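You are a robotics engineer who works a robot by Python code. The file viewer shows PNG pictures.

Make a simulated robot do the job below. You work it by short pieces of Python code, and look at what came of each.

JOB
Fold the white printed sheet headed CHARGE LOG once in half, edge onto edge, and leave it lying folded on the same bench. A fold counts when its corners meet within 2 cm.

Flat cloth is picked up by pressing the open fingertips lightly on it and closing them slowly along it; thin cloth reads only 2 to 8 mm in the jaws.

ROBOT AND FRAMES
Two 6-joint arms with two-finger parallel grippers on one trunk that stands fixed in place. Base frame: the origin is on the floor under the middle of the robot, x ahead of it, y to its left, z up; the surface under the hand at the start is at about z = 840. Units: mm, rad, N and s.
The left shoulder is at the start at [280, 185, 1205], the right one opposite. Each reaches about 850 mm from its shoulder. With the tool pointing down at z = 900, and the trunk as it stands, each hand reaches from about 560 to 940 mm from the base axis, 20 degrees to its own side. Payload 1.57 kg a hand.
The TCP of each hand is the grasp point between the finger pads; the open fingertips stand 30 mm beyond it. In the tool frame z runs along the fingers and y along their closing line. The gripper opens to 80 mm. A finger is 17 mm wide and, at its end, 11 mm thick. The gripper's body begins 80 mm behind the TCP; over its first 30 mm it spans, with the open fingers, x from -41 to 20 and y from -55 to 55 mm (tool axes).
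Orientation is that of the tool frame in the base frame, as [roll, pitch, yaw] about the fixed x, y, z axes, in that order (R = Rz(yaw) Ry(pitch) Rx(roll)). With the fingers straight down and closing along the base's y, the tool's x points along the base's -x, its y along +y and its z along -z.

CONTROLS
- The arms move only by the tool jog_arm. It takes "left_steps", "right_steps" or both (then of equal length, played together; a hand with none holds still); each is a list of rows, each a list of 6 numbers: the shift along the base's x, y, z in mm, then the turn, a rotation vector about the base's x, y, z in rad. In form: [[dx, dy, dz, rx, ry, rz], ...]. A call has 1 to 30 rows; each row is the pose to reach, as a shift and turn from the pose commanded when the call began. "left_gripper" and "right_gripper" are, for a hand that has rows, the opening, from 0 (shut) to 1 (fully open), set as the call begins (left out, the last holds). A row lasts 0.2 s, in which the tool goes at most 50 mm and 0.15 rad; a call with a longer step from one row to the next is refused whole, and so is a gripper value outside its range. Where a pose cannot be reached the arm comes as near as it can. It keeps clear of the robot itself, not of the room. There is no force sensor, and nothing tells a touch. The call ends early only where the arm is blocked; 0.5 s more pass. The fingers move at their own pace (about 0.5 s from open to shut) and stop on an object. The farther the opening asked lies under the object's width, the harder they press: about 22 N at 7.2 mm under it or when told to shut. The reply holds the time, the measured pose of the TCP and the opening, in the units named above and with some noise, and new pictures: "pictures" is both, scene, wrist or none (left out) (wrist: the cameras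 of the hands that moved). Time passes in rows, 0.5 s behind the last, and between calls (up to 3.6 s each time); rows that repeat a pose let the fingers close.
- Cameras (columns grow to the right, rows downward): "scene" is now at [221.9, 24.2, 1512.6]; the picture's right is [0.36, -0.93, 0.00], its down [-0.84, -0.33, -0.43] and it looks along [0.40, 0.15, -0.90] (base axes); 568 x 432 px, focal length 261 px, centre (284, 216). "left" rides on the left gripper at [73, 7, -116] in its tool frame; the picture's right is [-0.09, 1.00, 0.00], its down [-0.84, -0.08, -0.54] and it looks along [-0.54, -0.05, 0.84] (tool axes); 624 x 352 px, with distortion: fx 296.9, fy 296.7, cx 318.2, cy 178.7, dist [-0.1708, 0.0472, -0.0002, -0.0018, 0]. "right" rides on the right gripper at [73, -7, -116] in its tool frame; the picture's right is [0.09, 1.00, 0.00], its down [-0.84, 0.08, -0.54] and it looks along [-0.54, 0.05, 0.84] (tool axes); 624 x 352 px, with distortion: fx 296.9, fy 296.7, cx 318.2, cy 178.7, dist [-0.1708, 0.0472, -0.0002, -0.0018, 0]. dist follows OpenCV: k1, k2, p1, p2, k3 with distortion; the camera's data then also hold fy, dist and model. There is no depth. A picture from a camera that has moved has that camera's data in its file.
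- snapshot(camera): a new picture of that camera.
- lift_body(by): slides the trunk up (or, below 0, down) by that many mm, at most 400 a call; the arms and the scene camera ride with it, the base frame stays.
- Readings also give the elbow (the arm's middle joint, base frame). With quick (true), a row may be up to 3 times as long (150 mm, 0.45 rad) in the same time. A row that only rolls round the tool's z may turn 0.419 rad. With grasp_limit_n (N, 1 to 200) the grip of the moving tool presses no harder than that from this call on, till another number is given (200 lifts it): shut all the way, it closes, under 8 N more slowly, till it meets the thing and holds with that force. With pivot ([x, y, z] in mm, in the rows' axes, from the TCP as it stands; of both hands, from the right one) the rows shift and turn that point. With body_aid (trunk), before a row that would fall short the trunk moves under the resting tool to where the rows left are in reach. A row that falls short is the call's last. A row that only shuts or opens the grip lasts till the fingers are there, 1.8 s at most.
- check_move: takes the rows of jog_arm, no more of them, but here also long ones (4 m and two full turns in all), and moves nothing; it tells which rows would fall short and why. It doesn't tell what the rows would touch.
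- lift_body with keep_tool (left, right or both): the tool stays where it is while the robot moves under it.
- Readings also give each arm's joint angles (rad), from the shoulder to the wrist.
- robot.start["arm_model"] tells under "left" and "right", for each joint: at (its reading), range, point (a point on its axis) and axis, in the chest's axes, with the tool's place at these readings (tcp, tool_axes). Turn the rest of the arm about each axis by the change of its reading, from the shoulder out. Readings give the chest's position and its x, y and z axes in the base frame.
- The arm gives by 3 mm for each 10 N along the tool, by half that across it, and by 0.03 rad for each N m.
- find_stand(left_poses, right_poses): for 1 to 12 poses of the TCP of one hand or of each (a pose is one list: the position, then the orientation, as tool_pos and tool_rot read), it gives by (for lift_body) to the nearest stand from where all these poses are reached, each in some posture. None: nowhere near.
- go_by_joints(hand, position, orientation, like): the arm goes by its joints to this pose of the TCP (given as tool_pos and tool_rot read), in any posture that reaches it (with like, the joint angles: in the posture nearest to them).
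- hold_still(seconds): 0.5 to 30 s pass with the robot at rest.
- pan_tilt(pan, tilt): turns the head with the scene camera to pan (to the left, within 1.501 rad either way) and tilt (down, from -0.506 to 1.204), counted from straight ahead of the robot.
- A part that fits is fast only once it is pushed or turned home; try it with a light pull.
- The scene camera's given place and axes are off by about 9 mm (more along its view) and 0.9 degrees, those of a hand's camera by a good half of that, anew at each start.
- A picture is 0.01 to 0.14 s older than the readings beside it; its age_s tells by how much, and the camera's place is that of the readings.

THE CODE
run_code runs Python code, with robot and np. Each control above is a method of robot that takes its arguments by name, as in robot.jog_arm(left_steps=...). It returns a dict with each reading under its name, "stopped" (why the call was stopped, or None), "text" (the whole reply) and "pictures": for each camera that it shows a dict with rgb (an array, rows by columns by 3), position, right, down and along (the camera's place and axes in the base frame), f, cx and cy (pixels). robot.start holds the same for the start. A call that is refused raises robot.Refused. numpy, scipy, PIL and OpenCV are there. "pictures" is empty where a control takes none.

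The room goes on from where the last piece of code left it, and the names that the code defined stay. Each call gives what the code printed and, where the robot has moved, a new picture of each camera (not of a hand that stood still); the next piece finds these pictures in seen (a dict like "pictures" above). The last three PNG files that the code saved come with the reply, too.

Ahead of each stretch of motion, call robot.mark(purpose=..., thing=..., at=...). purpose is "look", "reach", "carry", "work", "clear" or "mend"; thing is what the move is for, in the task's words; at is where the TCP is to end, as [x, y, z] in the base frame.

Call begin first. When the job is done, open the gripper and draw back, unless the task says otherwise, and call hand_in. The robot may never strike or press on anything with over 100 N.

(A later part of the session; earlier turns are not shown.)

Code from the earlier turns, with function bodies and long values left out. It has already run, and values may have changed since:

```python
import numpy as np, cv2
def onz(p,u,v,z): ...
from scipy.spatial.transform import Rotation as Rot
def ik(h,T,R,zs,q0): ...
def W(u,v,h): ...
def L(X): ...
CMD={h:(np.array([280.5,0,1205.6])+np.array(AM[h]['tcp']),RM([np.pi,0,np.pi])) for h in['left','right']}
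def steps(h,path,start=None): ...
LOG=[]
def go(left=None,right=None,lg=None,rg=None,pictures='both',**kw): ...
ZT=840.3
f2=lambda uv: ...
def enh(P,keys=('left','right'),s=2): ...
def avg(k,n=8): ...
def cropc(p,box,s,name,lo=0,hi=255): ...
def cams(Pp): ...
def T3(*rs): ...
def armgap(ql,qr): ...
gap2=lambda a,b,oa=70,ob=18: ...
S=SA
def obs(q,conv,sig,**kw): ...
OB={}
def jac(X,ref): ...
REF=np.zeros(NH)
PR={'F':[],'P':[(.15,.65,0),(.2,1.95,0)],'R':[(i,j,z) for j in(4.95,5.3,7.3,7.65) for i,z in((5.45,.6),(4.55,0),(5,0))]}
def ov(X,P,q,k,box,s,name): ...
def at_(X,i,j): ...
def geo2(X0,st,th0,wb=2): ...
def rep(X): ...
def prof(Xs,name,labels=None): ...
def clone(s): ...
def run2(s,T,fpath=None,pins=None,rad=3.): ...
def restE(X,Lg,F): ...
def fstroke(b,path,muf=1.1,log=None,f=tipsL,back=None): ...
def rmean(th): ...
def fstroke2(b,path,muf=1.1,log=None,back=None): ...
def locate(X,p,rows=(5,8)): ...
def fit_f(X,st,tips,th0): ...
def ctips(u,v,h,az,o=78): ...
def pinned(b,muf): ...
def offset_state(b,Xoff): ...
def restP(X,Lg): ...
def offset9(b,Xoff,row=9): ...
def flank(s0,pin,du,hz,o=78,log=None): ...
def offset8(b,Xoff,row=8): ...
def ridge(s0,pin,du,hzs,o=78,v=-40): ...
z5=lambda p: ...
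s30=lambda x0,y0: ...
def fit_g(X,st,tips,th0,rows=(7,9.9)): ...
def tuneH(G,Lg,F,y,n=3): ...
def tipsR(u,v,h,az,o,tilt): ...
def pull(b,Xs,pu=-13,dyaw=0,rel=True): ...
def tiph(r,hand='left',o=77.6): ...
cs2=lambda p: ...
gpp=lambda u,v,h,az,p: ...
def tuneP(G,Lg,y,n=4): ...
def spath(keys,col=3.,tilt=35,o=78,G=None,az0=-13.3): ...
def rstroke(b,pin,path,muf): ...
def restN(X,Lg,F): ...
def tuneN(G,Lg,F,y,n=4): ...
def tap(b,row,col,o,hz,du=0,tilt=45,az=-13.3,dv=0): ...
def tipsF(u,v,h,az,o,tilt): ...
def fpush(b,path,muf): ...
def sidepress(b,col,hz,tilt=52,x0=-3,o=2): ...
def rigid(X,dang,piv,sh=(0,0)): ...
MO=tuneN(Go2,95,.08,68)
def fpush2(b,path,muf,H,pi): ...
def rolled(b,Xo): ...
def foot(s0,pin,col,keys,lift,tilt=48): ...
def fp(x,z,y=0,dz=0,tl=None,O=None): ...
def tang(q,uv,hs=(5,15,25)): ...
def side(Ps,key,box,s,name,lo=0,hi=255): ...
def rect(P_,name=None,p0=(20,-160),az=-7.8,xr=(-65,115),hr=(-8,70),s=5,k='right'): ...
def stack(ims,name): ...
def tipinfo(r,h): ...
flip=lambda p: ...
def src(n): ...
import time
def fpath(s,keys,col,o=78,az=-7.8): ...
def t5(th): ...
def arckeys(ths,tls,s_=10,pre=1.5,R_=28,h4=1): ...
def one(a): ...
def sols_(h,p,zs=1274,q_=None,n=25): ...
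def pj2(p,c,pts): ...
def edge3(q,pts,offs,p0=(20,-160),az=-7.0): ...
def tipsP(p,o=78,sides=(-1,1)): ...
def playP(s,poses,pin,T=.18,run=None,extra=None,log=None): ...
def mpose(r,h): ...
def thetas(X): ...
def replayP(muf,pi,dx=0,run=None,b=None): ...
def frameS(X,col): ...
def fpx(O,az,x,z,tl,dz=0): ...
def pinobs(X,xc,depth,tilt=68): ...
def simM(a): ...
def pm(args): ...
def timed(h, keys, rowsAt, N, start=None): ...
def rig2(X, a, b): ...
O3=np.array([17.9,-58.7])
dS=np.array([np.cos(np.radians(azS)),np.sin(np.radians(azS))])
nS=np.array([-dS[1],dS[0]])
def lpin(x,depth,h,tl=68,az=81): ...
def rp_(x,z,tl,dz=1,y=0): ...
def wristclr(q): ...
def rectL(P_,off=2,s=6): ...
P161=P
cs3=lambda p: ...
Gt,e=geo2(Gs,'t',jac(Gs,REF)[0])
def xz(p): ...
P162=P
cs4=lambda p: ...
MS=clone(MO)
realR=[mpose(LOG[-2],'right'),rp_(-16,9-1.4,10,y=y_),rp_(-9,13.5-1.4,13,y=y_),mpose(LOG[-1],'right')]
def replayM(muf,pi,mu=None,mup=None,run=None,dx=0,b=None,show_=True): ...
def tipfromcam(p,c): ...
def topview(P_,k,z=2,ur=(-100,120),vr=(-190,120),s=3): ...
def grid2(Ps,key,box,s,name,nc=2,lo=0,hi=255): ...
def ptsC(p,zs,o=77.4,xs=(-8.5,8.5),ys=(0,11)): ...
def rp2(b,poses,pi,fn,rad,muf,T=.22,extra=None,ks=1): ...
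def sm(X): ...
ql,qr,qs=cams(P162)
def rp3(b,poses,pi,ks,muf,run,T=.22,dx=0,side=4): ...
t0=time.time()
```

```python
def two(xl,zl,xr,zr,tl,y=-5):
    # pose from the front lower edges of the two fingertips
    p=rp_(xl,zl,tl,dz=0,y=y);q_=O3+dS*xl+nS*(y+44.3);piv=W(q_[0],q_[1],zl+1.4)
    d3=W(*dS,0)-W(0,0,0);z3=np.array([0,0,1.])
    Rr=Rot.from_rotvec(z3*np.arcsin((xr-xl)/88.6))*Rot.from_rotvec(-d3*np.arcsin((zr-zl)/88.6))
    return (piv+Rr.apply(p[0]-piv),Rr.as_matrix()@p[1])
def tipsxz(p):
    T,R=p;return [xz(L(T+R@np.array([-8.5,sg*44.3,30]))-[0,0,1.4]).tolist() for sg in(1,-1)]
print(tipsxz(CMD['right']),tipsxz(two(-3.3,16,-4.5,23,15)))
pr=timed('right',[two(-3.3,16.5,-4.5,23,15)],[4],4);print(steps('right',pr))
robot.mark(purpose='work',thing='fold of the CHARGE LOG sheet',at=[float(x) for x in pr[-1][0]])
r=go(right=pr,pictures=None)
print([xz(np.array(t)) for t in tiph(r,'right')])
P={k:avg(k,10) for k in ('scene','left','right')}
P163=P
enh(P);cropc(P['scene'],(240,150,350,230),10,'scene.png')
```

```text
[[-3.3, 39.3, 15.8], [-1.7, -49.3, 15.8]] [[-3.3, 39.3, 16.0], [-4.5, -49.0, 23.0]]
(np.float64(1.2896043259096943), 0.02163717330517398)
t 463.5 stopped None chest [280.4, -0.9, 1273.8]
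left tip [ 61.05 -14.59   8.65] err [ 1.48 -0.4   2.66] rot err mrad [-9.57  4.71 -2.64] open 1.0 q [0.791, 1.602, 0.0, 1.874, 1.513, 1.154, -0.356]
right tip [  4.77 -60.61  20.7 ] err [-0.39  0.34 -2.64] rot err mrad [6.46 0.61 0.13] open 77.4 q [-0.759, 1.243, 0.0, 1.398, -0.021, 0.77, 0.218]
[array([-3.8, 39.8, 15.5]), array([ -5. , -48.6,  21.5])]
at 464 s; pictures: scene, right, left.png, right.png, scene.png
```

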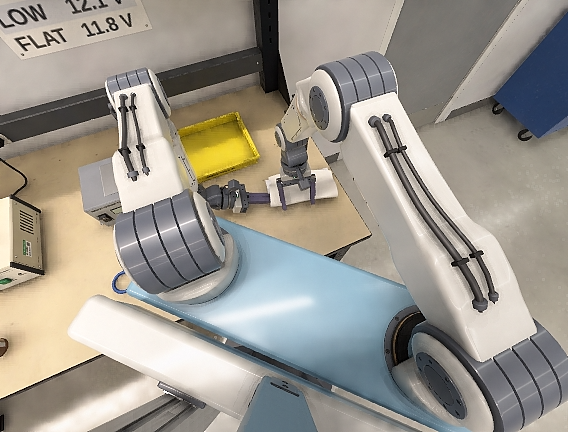

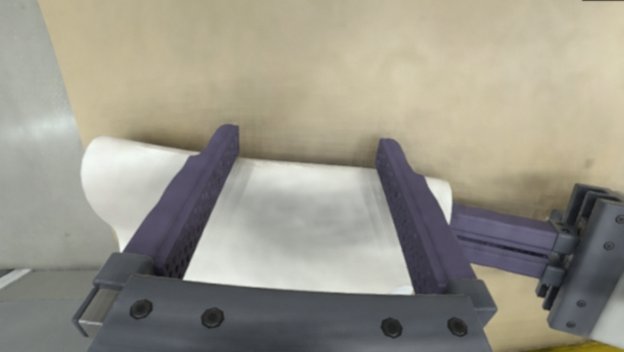

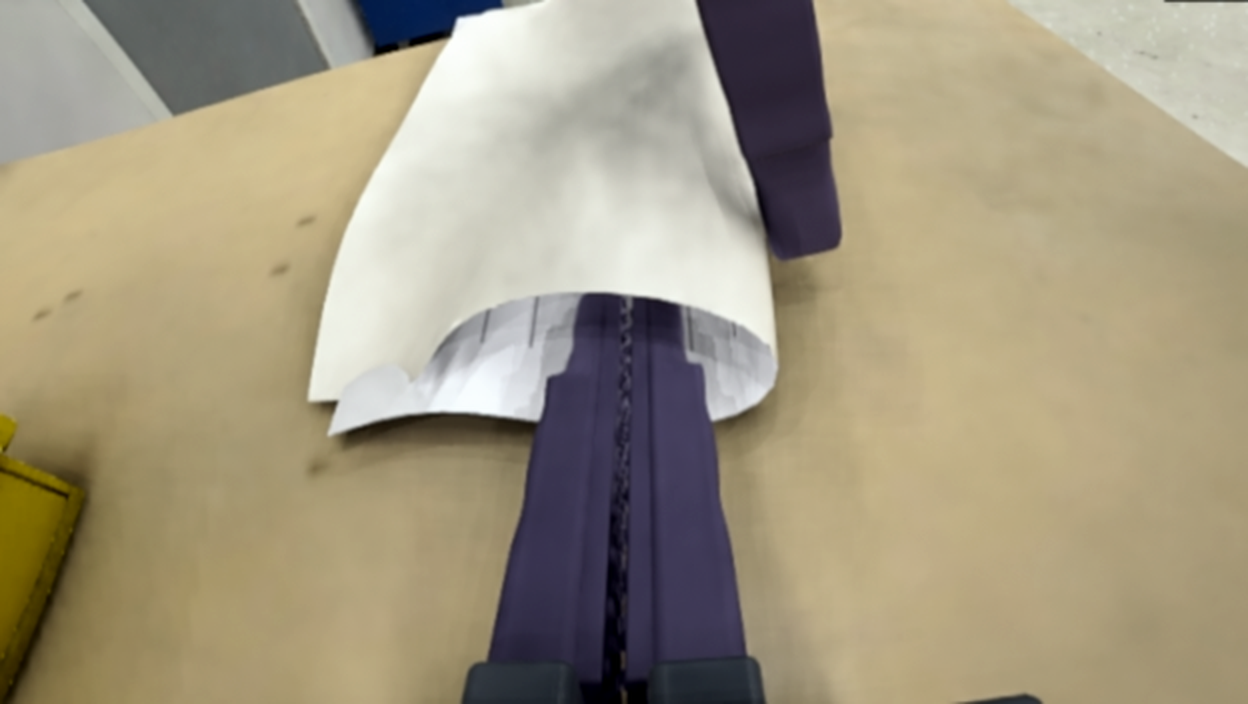

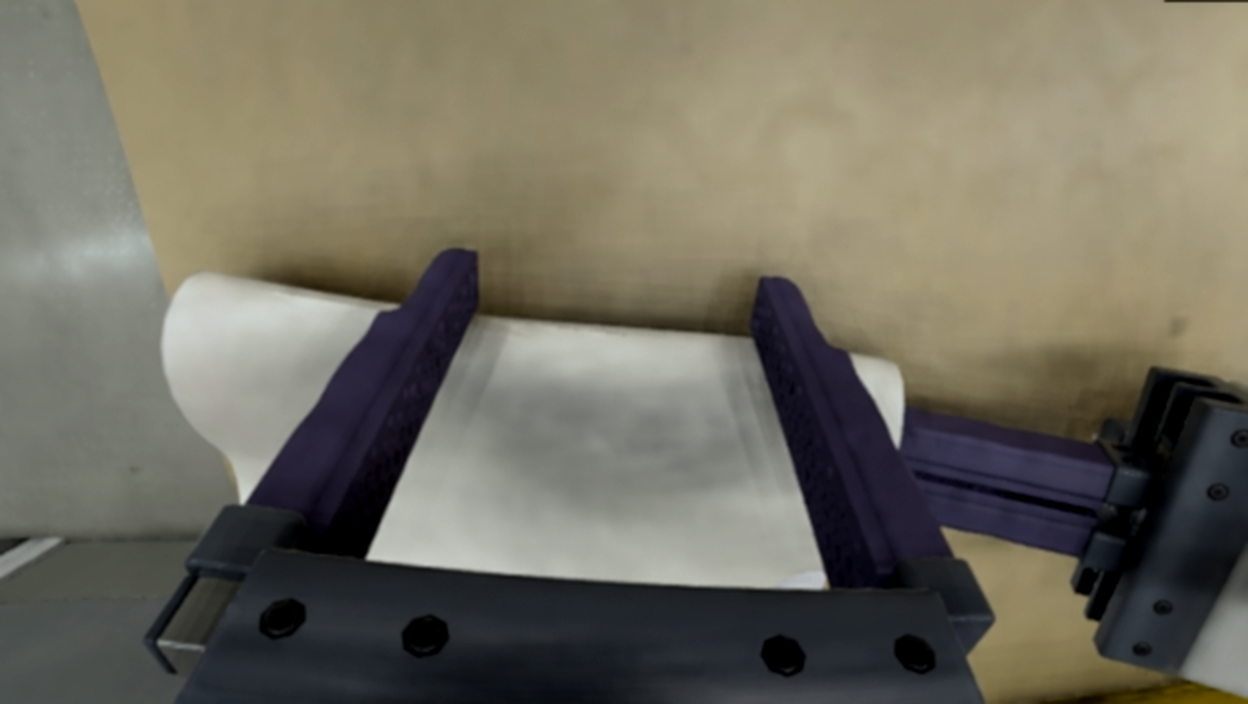

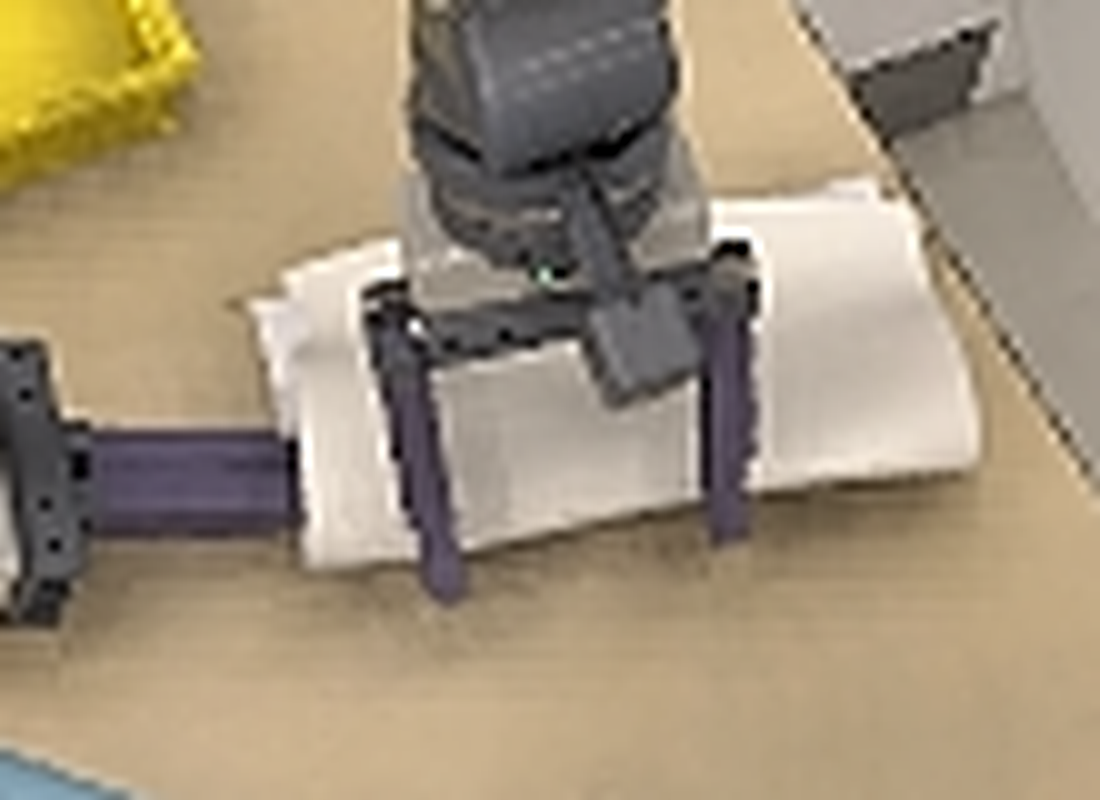

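```python
P={k:avg(k,12) for k in ('scene','left','right')}
P164=P
cropc(P['left'],(140,130,290,230),9,'a.png',120,255);cropc(P['scene'],(258,168,290,200),28,'b.png',120,255);cropc(P['left'],(200,0,300,40),12,'c.png',100,255)
ql,qr,qs=cams(P164)
print('D',T3((ql,f2((309,401))),(qs,cs4((280,272)))),'A',T3((ql,f2((328,436))),(qs,cs4((247,303)))),'B?',T3((ql,f2((457,18))),(qs,cs4((876,180)))),'C?',T3((ql,f2((457,18))),(qs,cs4((912,203)))))
```

```text
D (array([146.8, -12.7,   5.6]), [1.3, 1.3]) A (array([136.9,   2.7,  10. ]), [1.0, 1.0]) B? (array([ 102.9, -211.8,   14. ]), [0.1, 0.1]) C? (array([ 100.1, -224.2,    6.5]), [5.3, 5.3])
at 464 s; pictures: a.png, b.png, c.png
```

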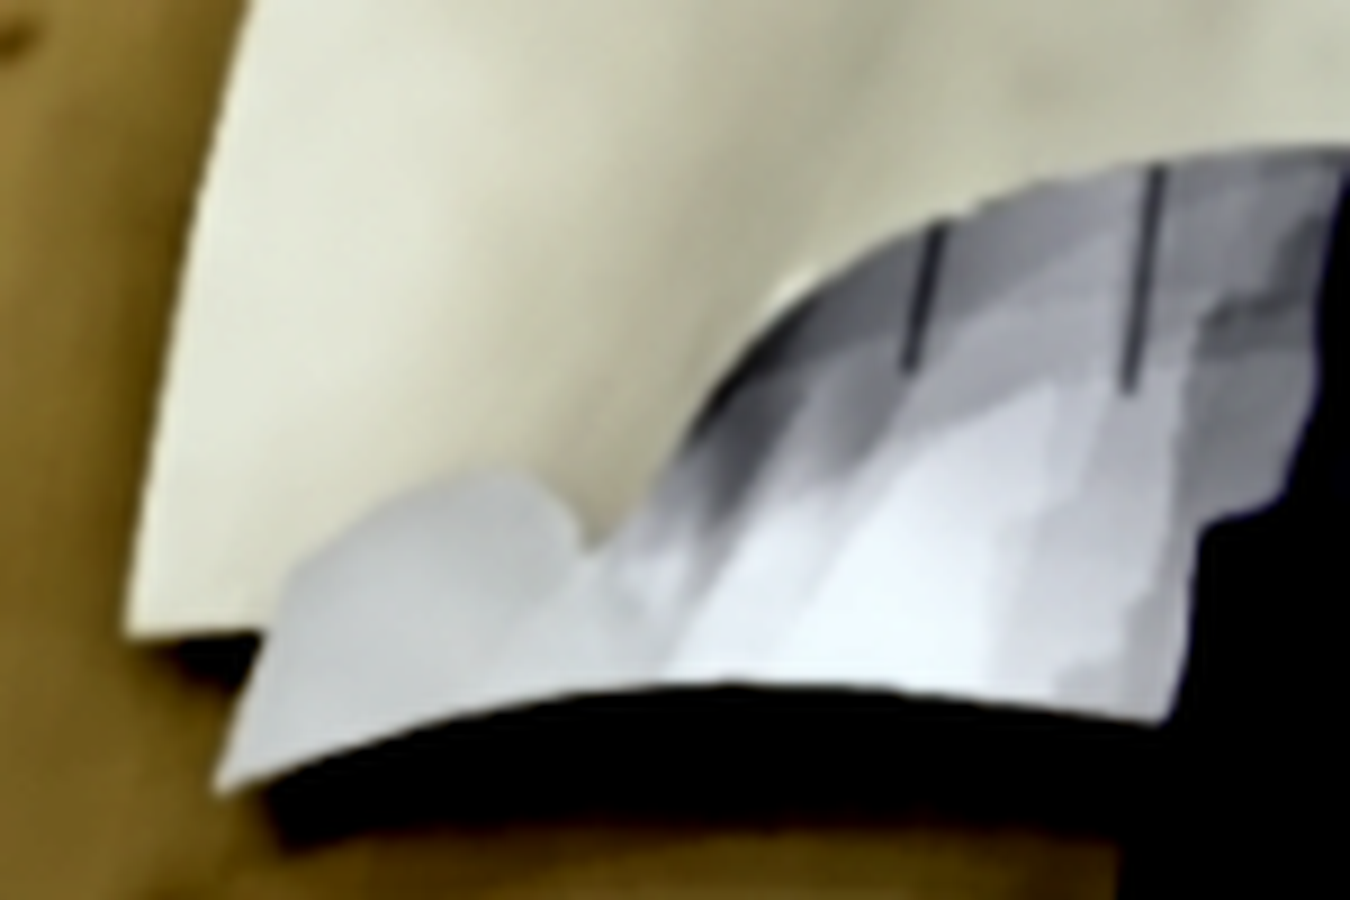

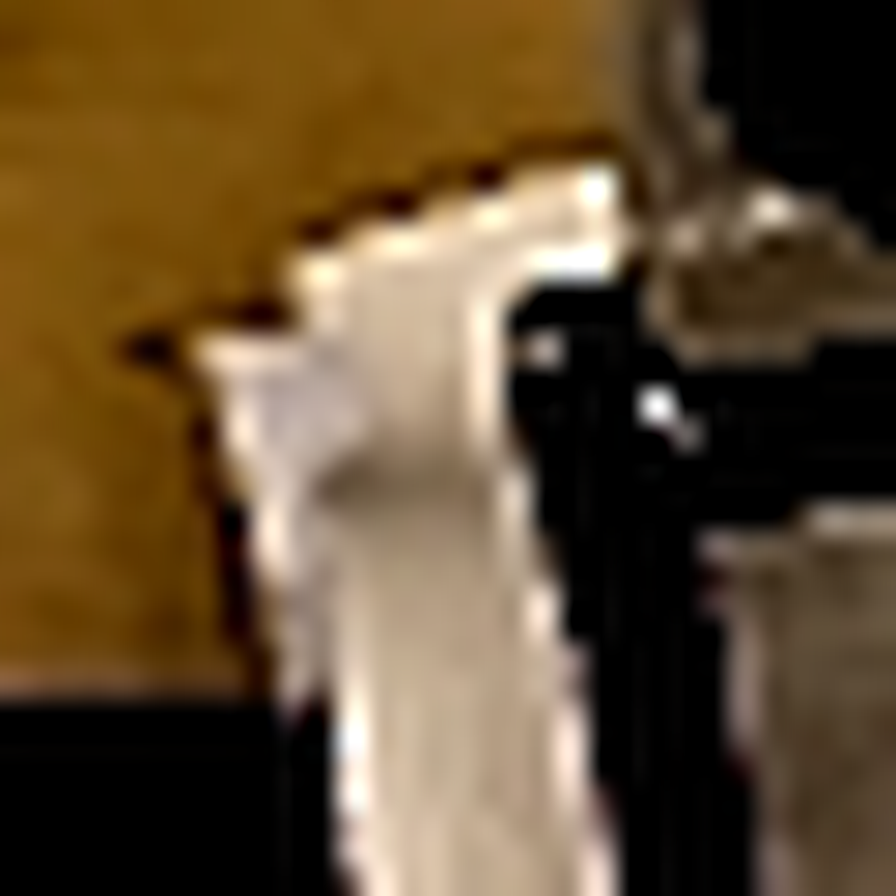

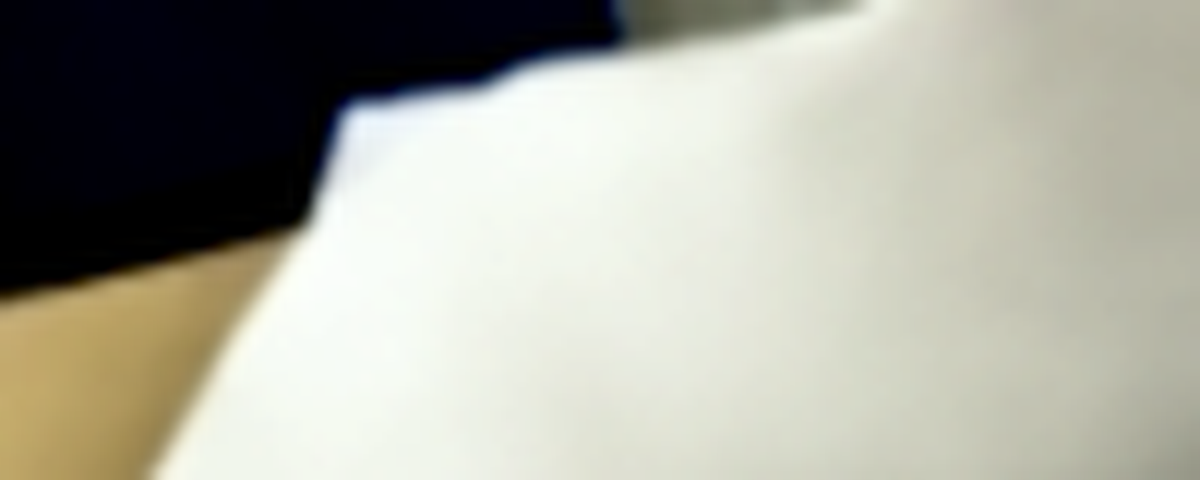

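```python
OB['v']=obs(ql,f2,1.2,A=(328,436),D=(309,401),B=(457,18),bl=[(370,423),(420,414),(470,414),(530,421),(720,420),(755,405)],tl=[(330,402),(430,360),(455,328),(490,307),(540,296),(600,292),(660,299),(710,313),(750,334)],tf=[(320,320),(338,250),(365,190),(400,125),(440,55)],bf=[(335,412)],fo=[(770,280),(725,90),(700,10)])+\
 obs(qr,f2,1.2,fo=[(220,275),(300,288),(390,302),(500,318),(600,326),(720,336),(870,358)],tr=[(178,292),(163,345),(175,400),(205,437),(228,460),(238,495)])+\
 obs(qs,cs4,1.5,A=(247,303),D=(280,272),B=(876,180),C=(912,203),fo=[(340,567),(400,560),(500,541),(600,518),(680,501),(800,485),(900,476)],tl=[(298,380),(305,500)],tr=[(930,270),(958,330),(975,400)],tf=[(340,252),(390,240),(730,200),(820,200)],bl=[(268,380),(280,425)])
PR['v']=[(2.7,1.0,0.3)]
Gv,e=geo2(Gt,'v',jac(Gt,REF)[0]);rep(Gv);print(e,frameS(Gv,0),frameS(Gv,3),thetas(Gv))
ov(Gv,P164,ql,'left',(120,0,440,230),4,'c.png');ov(Gv,P164,qr,'right',(20,100,500,352),3,'b.png');ov(Gv,P164,qs,'scene',(255,160,345,215),12,'a.png')
for col in(0,1.5,4.8,8): print(col,'row4',xz(at_(Gv,4,col)),'row5',xz(at_(Gv,5,col)),'row6',xz(at_(Gv,6,col)))
```

```text
D-A [ 10. -15.  -5.] 19  C-B [-10. -10.  -5.] 15 hmax 54
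r2  -12    4    2    7    9    9   13   21 |d  19 -10   8  -1   0   1   0  -3 |c  10  -5   0   0  -1   0   2
r3   12   22   16   15   14   12   11   12 |d   4   0  -2  -1  -2  -2  -1  -1 |c   0   1   1   1   1   1   1
r4   77   72   68   64   61   58   54   54 |d  -8  -7  -7  -7  -7  -7  -1   1 |c   6   5   5   4   5   5   1
r5   70   77   83   87   93  105   83   69 |d   3   1   0   1  11 -33 -20 -18 |c  -2   0   0   0  -8  23  15
r6   19   14   12    9   -2   11   45   71 |d  -6  -3  -3  -5 -15  29  19  22 |c   3   2   3  11 -20 -12 -12
r7   55   68   71   75   86   66   49   28 |d  14   1   1   1   0  -5  -9 -23 |c -10  -1  -1   0   4   6  11
r8  -22  -49  -54  -50  -50  -49  -47  -21 |d -39  -6   6   0  -4  -6  15  14 |c  21   4  -5   0   3   4 -16
r9    3    8   -1   -6   -4   -1   -8  -22 |d   0  -6  -7   0  -2   5  -6   3 |c  17  13   0  -2   0  11  -1
[[139, 1, 7], [112, 3, 13], [86, 10, 8], [59, 16, 2], [32, 20, 9], [33, 20, 37], [58, 13, 47], [85, 6, 48], [102, 1, 27], [123, -6, 9], [149, -14, 2]]
[[132, -51, 3], [105, -47, 4], [77, -42, 3], [50, -37, 0], [23, -33, 8], [19, -33, 35], [45, -40, 45], [72, -47, 48], [85, -50, 24], [111, -57, 20], [138, -65, 15]]
[[123, -104, 6], [96, -100, 4], [68, -95, 0], [41, -90, 0], [14, -86, 7], [6, -85, 33], [32, -92, 42], [58, -99, 48], [71, -102, 24], [97, -109, 18], [124, -117, 15]]
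[[114, -158, 10], [87, -153, 5], [60, -148, 0], [32, -143, 0], [5, -139, 5], [-7, -137, 30], [16, -141, 46], [42, -150, 47], [56, -154, 23], [83, -161, 20], [109, -169, 16]]
[[103, -211, 15], [76, -205, 11], [50, -201, 1], [23, -197, 0], [-4, -192, 4], [-16, -190, 30], [-2, -191, 54], [21, -200, 42], [43, -206, 25], [67, -212, 13], [94, -220, 10]]
0.7443546003235256 (array([32.11, 20.49]), np.float64(-9.811281413563933)) (array([ 18.74, -59.28]), np.float64(-9.811281413563933)) [93 82 73 64 64]
0 row4 [ 0.2 80.5  8.6] row5 [ 1.5 79.8 36.5] row6 [27.2 77.2 47.3]
1.5 row4 [ 0.6 40.   7.8] row5 [-2.  39.4 35.7] row6 [24.2 36.9 45.3]
4.8 row4 [  1.2 -48.8   6. ] row5 [ -8.6 -49.3  32.1] row6 [ 18.5 -51.5  38.1]
8 row4 [   1.2 -135.     4.5] row5 [ -11.  -135.1   29.6] row6 [   3.2 -133.9   53.6]
at 464 s; pictures: c.png, b.png, a.png
```

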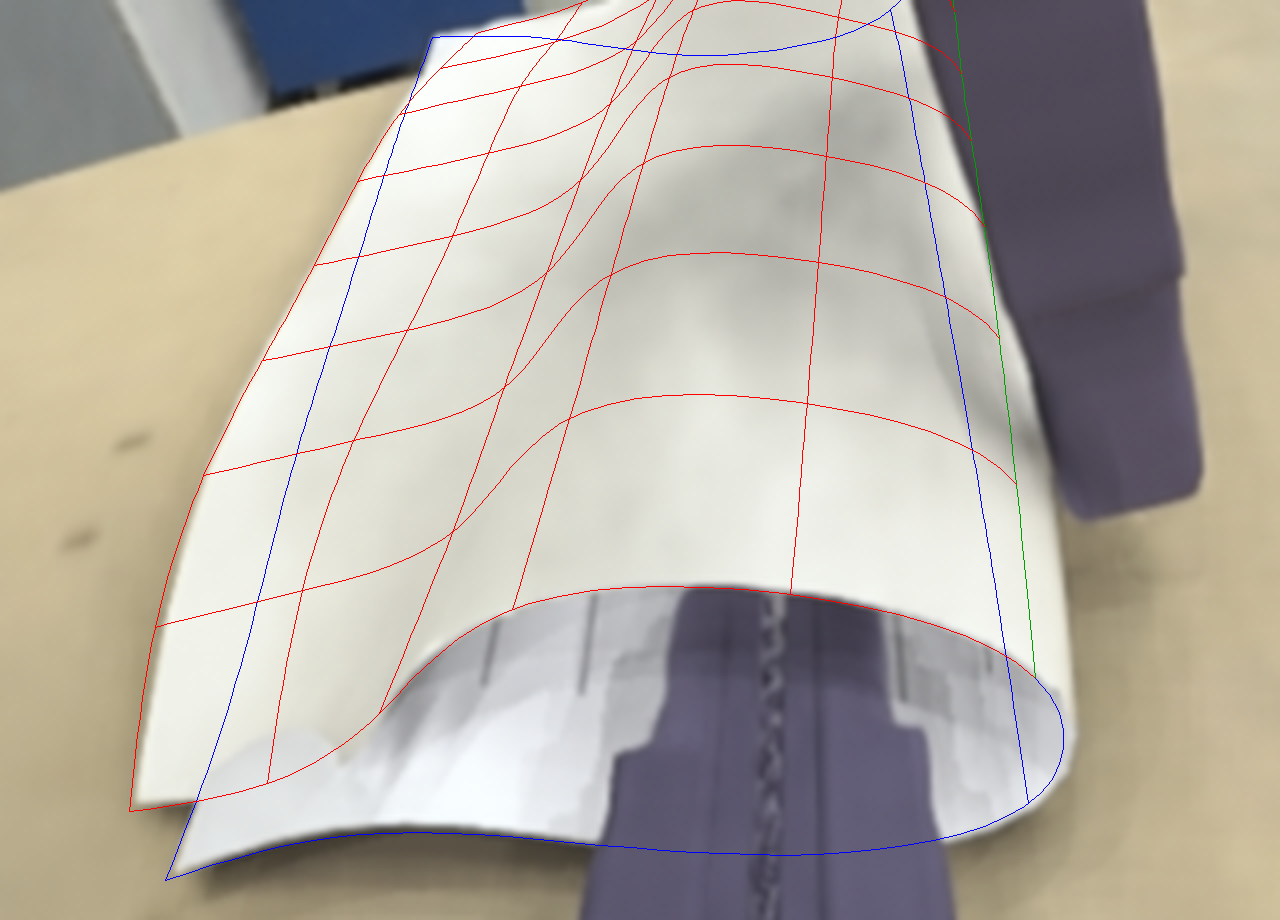

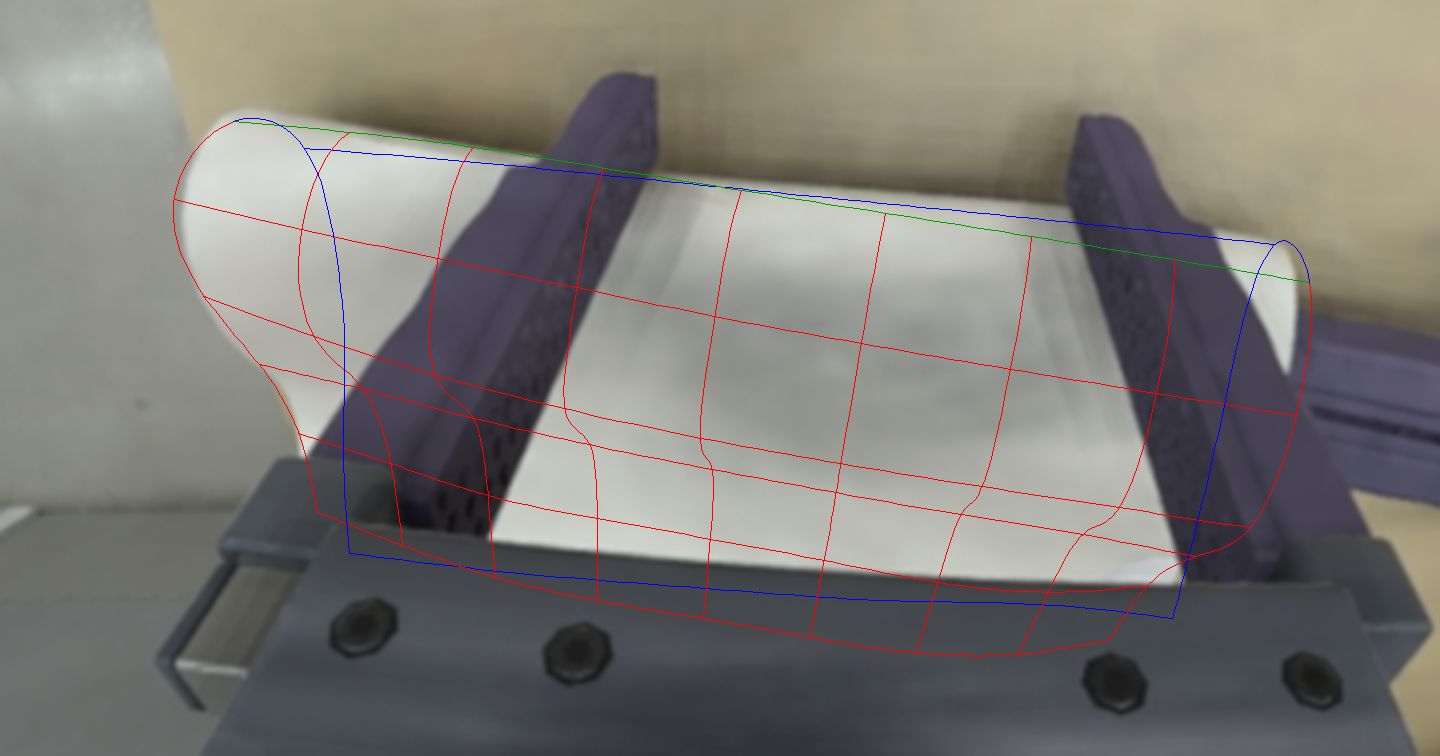

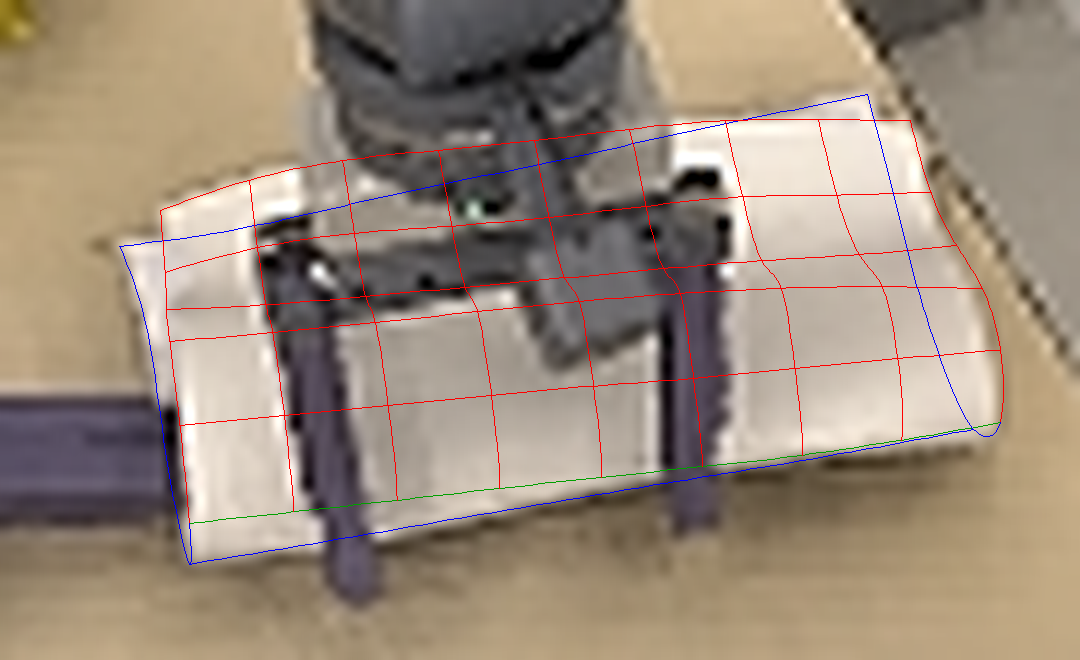

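```python
a,b,c=cams(P162)
def rayobs(k,pt,dirn,sig): d=np.array(dirn,float);return (k,np.array(pt,float)-200*d,d,sig)
OB['u2']=OB['u']+[rayobs('B',(103,-211.5,14),(0,0,-1),2.)]
PR['u2']=PR['u']
for wb in(2,1):
    Gu2,e=geo2(Gv,'u2',jac(Gv,REF)[0],wb=wb);rep(Gu2);print(e,thetas(Gu2))
ov(Gu2,P162,b,'right',(20,100,500,352),3,'b.png');ov(Gu2,P162,c,'scene',(255,155,345,215),12,'a.png');prof([Gt,Gu2,Gv],'c.png')
```

```text
D-A [ 10. -20.   8.] 23  C-B [-19.   3.  55.] 59 hmax 85
r2   -3    4    4   12   17   19   25   36 |d   0 -22   9   4   4   3   2  -1 |c  17  -7  -3  -2  -2  -2   0
r3   15   31   24   21   18   16   14   16 |d   1  -2   0   0   0   0   2   3 |c   2   1   0   0   0   0  -1
r4   78   75   71   66   62   57   51   52 |d  -5  -7  -7  -7  -7  -7   5  17 |c   5   5   5   5   5   6  -3
r5   63   68   73   77   82   96   62   29 |d   0   0  -1   0  13 -47 -32 -38 |c   0   1   1   0  -9  35  30
r6   30   23   18   12   -2   17   65  107 |d -11  -8  -7  -8 -21  39  24  41 |c   8   6   6  15 -27 -15 -11
r7   45   64   71   79   94   67   43    0 |d  20   4   2   1  -1 -11 -22 -67 |c -13  -2  -1   1   7  12  34
r8  -21  -52  -62  -59  -59  -56  -58  -18 |d -43 -11   6  -1  -7 -25  -5   6 |c  23   8  -4   1   4  15 -17
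r9   14   14    0   -7   -5    4    2  -19 |d -12 -14 -11  -4 -12  -8 -25 -15 |c  24  22   3  -1  -5  17   5
[[142, -1, 1], [114, 4, 3], [87, 10, 2], [59, 15, 1], [32, 19, 7], [33, 18, 35], [57, 12, 48], [84, 6, 48], [105, -2, 30], [127, -10, 16], [152, -21, 9]]
[[132, -52, 10], [105, -47, 11], [78, -42, 8], [51, -39, 0], [24, -35, 6], [21, -35, 34], [45, -40, 48], [71, -46, 53], [87, -52, 31], [113, -59, 33], [140, -67, 34]]
[[123, -104, 22], [97, -100, 15], [71, -96, 4], [44, -92, 0], [17, -88, 6], [9, -87, 33], [33, -93, 46], [58, -99, 57], [72, -104, 34], [99, -111, 35], [126, -118, 41]]
[[114, -157, 26], [89, -153, 13], [64, -149, 2], [37, -145, 0], [10, -142, 6], [-2, -140, 31], [15, -139, 53], [41, -150, 58], [58, -156, 37], [83, -161, 49], [108, -165, 61]]
[[104, -210, 30], [79, -206, 18], [57, -203, 1], [29, -199, 0], [3, -195, 7], [-3, -193, 35], [-6, -188, 62], [16, -195, 47], [42, -204, 53], [67, -209, 64], [85, -207, 85]]
0.8175565614125182 [92 83 74 64 79]
D-A [ 10. -20.   7.] 24  C-B [-19.   4.  56.] 60 hmax 86
r2   -1    2    5   17   23   24   28   40 |d  -3 -24  11   6   4   3   3   1 |c  20  -8  -4  -3  -2  -2  -1
r3   14   33   24   19   16   13   11   11 |d   3  -1  -1  -1   0   0   1   1 |c   1   1   1   0   0   1   0
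r4   79   76   72   68   63   58   53   56 |d  -5  -6  -7  -7  -8  -7   6  20 |c   5   5   5   5   6   6  -4
r5   60   64   67   72   79   95   60   24 |d  -2  -1   0   2  15 -48 -33 -42 |c   2   1   1  -1 -11  36  32
r6   36   29   24   17   -1   17   66  110 |d -11  -8  -8 -10 -24  39  24  40 |c   9   6   8  17 -28 -14 -10
r7   39   60   69   78   96   68   44    0 |d  23   4   3   2  -2 -11 -24 -86 |c -14  -3  -1   1   8  12  36
r8  -19  -52  -62  -60  -60  -55  -61   -4 |d -46 -12   5  -1  -5 -32   1  24 |c  24   8  -4   1   3  19 -33
r9   12   13    0   -7   -6    8    0  -32 |d -11 -13 -12  -3 -13 -10 -23 -16 |c  23  21   4   0 -11  27   0
[[142, -1, 1], [114, 4, 2], [87, 10, 2], [59, 15, 1], [32, 19, 7], [33, 18, 35], [57, 12, 49], [84, 6, 47], [105, -2, 30], [127, -11, 15], [152, -21, 9]]
[[132, -53, 9], [105, -47, 11], [77, -42, 9], [51, -38, 0], [24, -35, 6], [21, -35, 34], [44, -40, 49], [71, -47, 53], [86, -52, 30], [113, -60, 33], [140, -67, 34]]
[[123, -104, 23], [96, -99, 17], [71, -96, 3], [44, -92, 0], [17, -88, 6], [10, -87, 33], [33, -93, 47], [58, -99, 57], [72, -104, 34], [99, -111, 35], [126, -118, 41]]
[[113, -157, 27], [89, -153, 14], [64, -149, 1], [37, -145, 0], [10, -142, 6], [-2, -140, 31], [15, -139, 53], [40, -150, 58], [58, -156, 37], [82, -160, 50], [107, -163, 63]]
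[[103, -210, 29], [78, -206, 18], [57, -203, 0], [29, -199, 1], [2, -195, 7], [-1, -193, 35], [-7, -188, 61], [16, -195, 47], [41, -200, 58], [67, -209, 64], [84, -206, 86]]
0.7736901638450234 [93 85 75 65 82]
at 464 s; pictures: b.png, a.png, c.png
```

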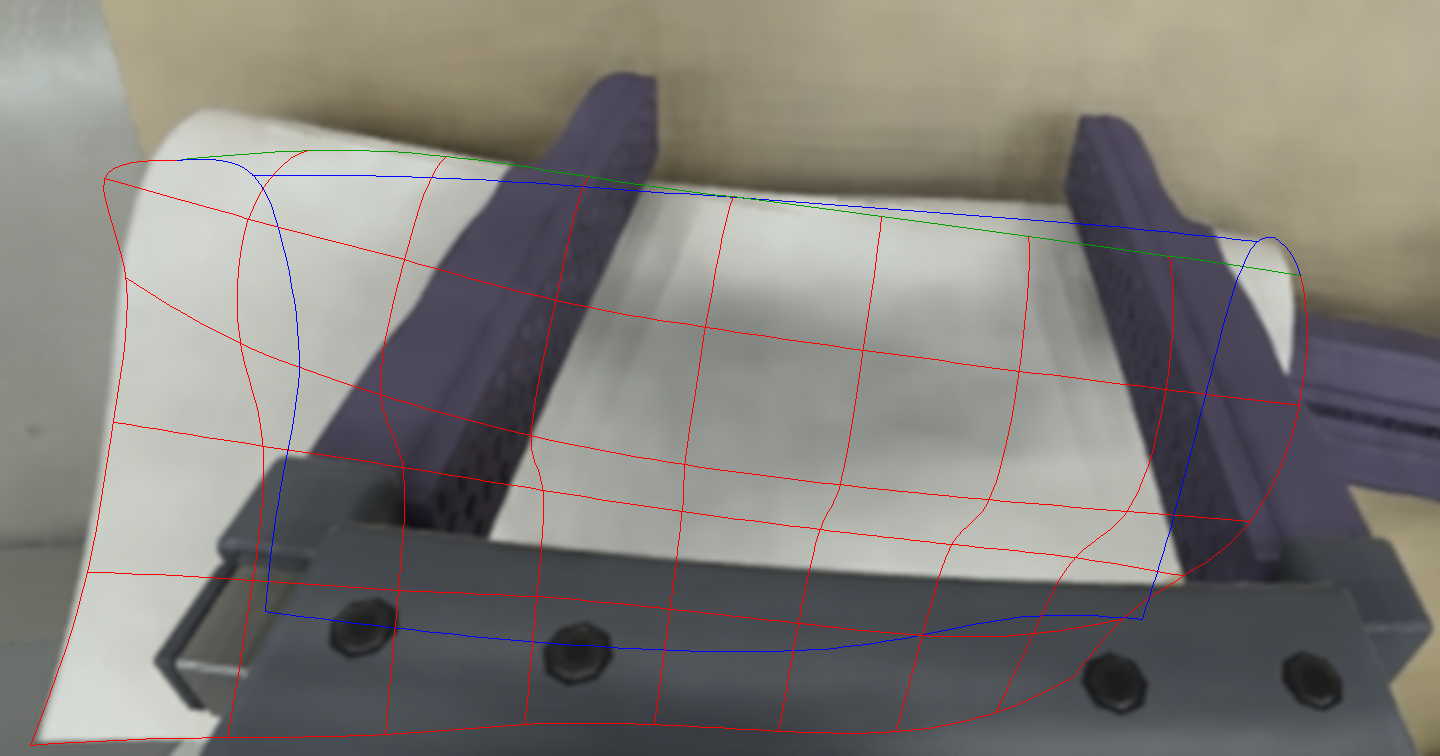

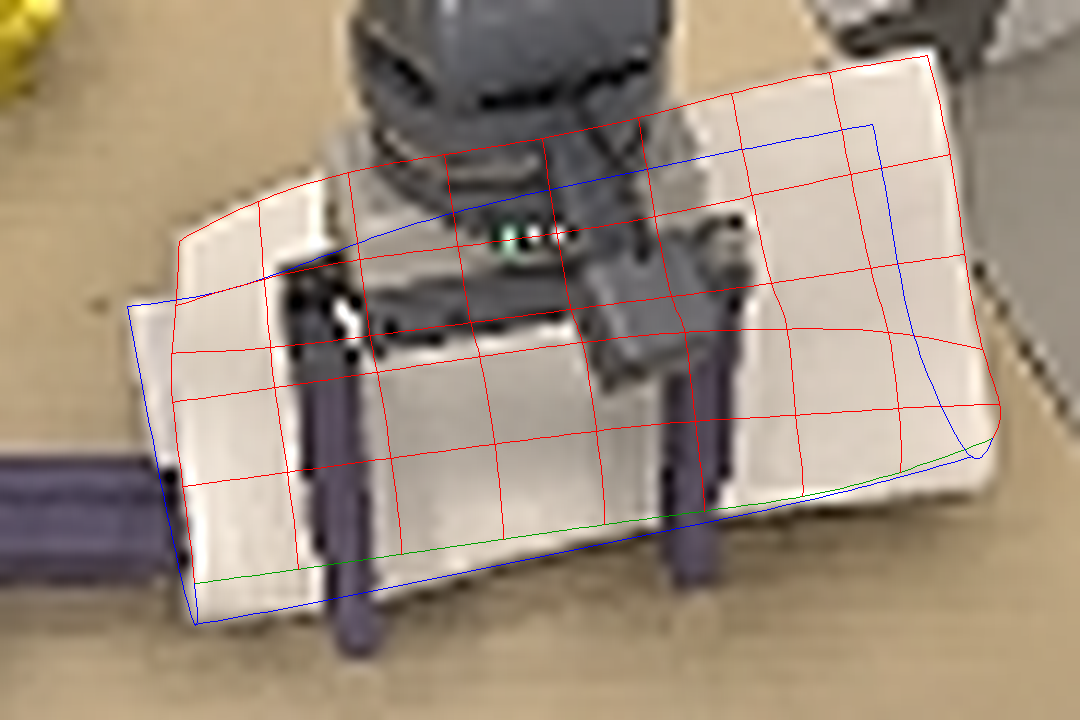

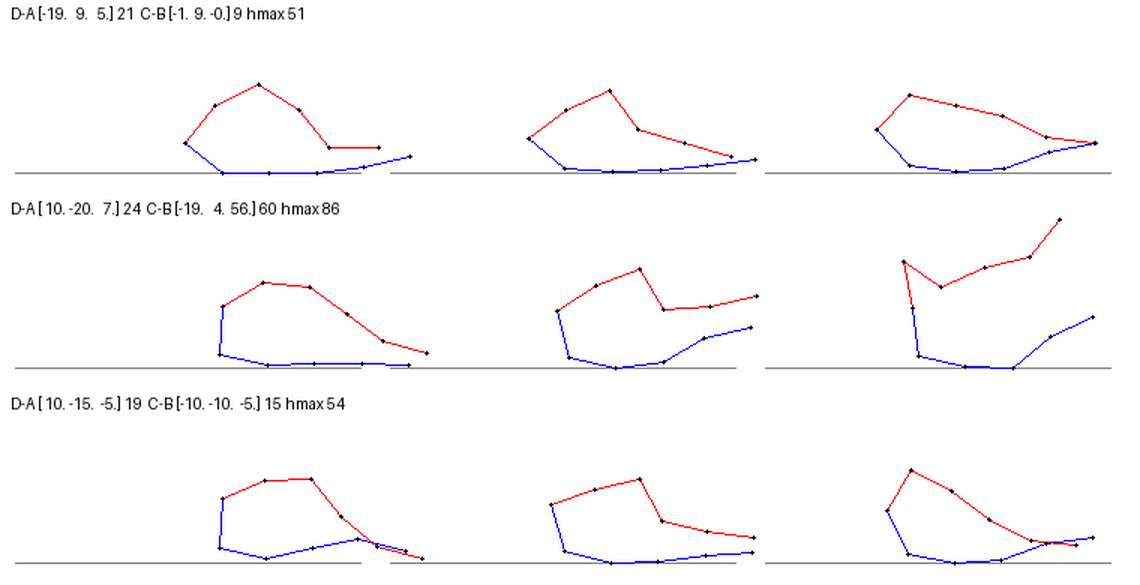

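```python
k1=two(2.5,14,-3.5,23,26);k2=two(8.5,11,-2,22,36)
for k in(k1,k2):
    q,e=ik('right',*k,1274,LOG[-1]['right_joint angles']);print(tipsxz(k),np.round(q,2),round(e,1),round(armgap(LOG[-1]['left_joint angles'],q)),round(gap2(CMD['left'],k,2,78),1))
pr=timed('right',[k1],[5],5);print(steps('right',pr))
robot.mark(purpose='work',thing='fold of the CHARGE LOG sheet',at=[float(x) for x in pr[-1][0]])
r=go(right=pr,pictures=None)
print([xz(np.array(t)) for t in tiph(r,'right')])
P={k:avg(k,10) for k in ('scene','left','right')}
P165=P
enh(P);cropc(P['scene'],(240,150,350,230),10,'scene.png')
```

```text
[[2.5, 39.3, 14.0], [-3.5, -48.6, 23.0]] [-0.74  1.41  0.    1.04  0.01  1.16  0.25] 0.0 247 15.3
[[8.5, 39.3, 11.0], [-1.9, -48.0, 22.0]] [-0.72  1.71  0.    0.43  0.05  1.64  0.29] 0.0 252 6.8
(np.float64(1.9461991765665407), 0.04118817618216412)
t 465.5 stopped None chest [280.4, -0.8, 1273.8]
left tip [ 61.05 -14.59   8.65] err [ 1.48 -0.4   2.66] rot err mrad [-9.57  4.71 -2.64] open 1.0 q [0.791, 1.602, 0.0, 1.873, 1.513, 1.154, -0.356]
right tip [  9.81 -60.44  23.78] err [0.53 0.48 0.17] rot err mrad [4.4  0.5  1.89] open 77.4 q [-0.742, 1.408, 0.0, 1.035, 0.016, 1.162, 0.241]
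[array([ 2.8, 40. , 15.8]), array([ -3. , -48. ,  24.4])]
at 467 s; pictures: scene, right, left.png, right.png, scene.png
```

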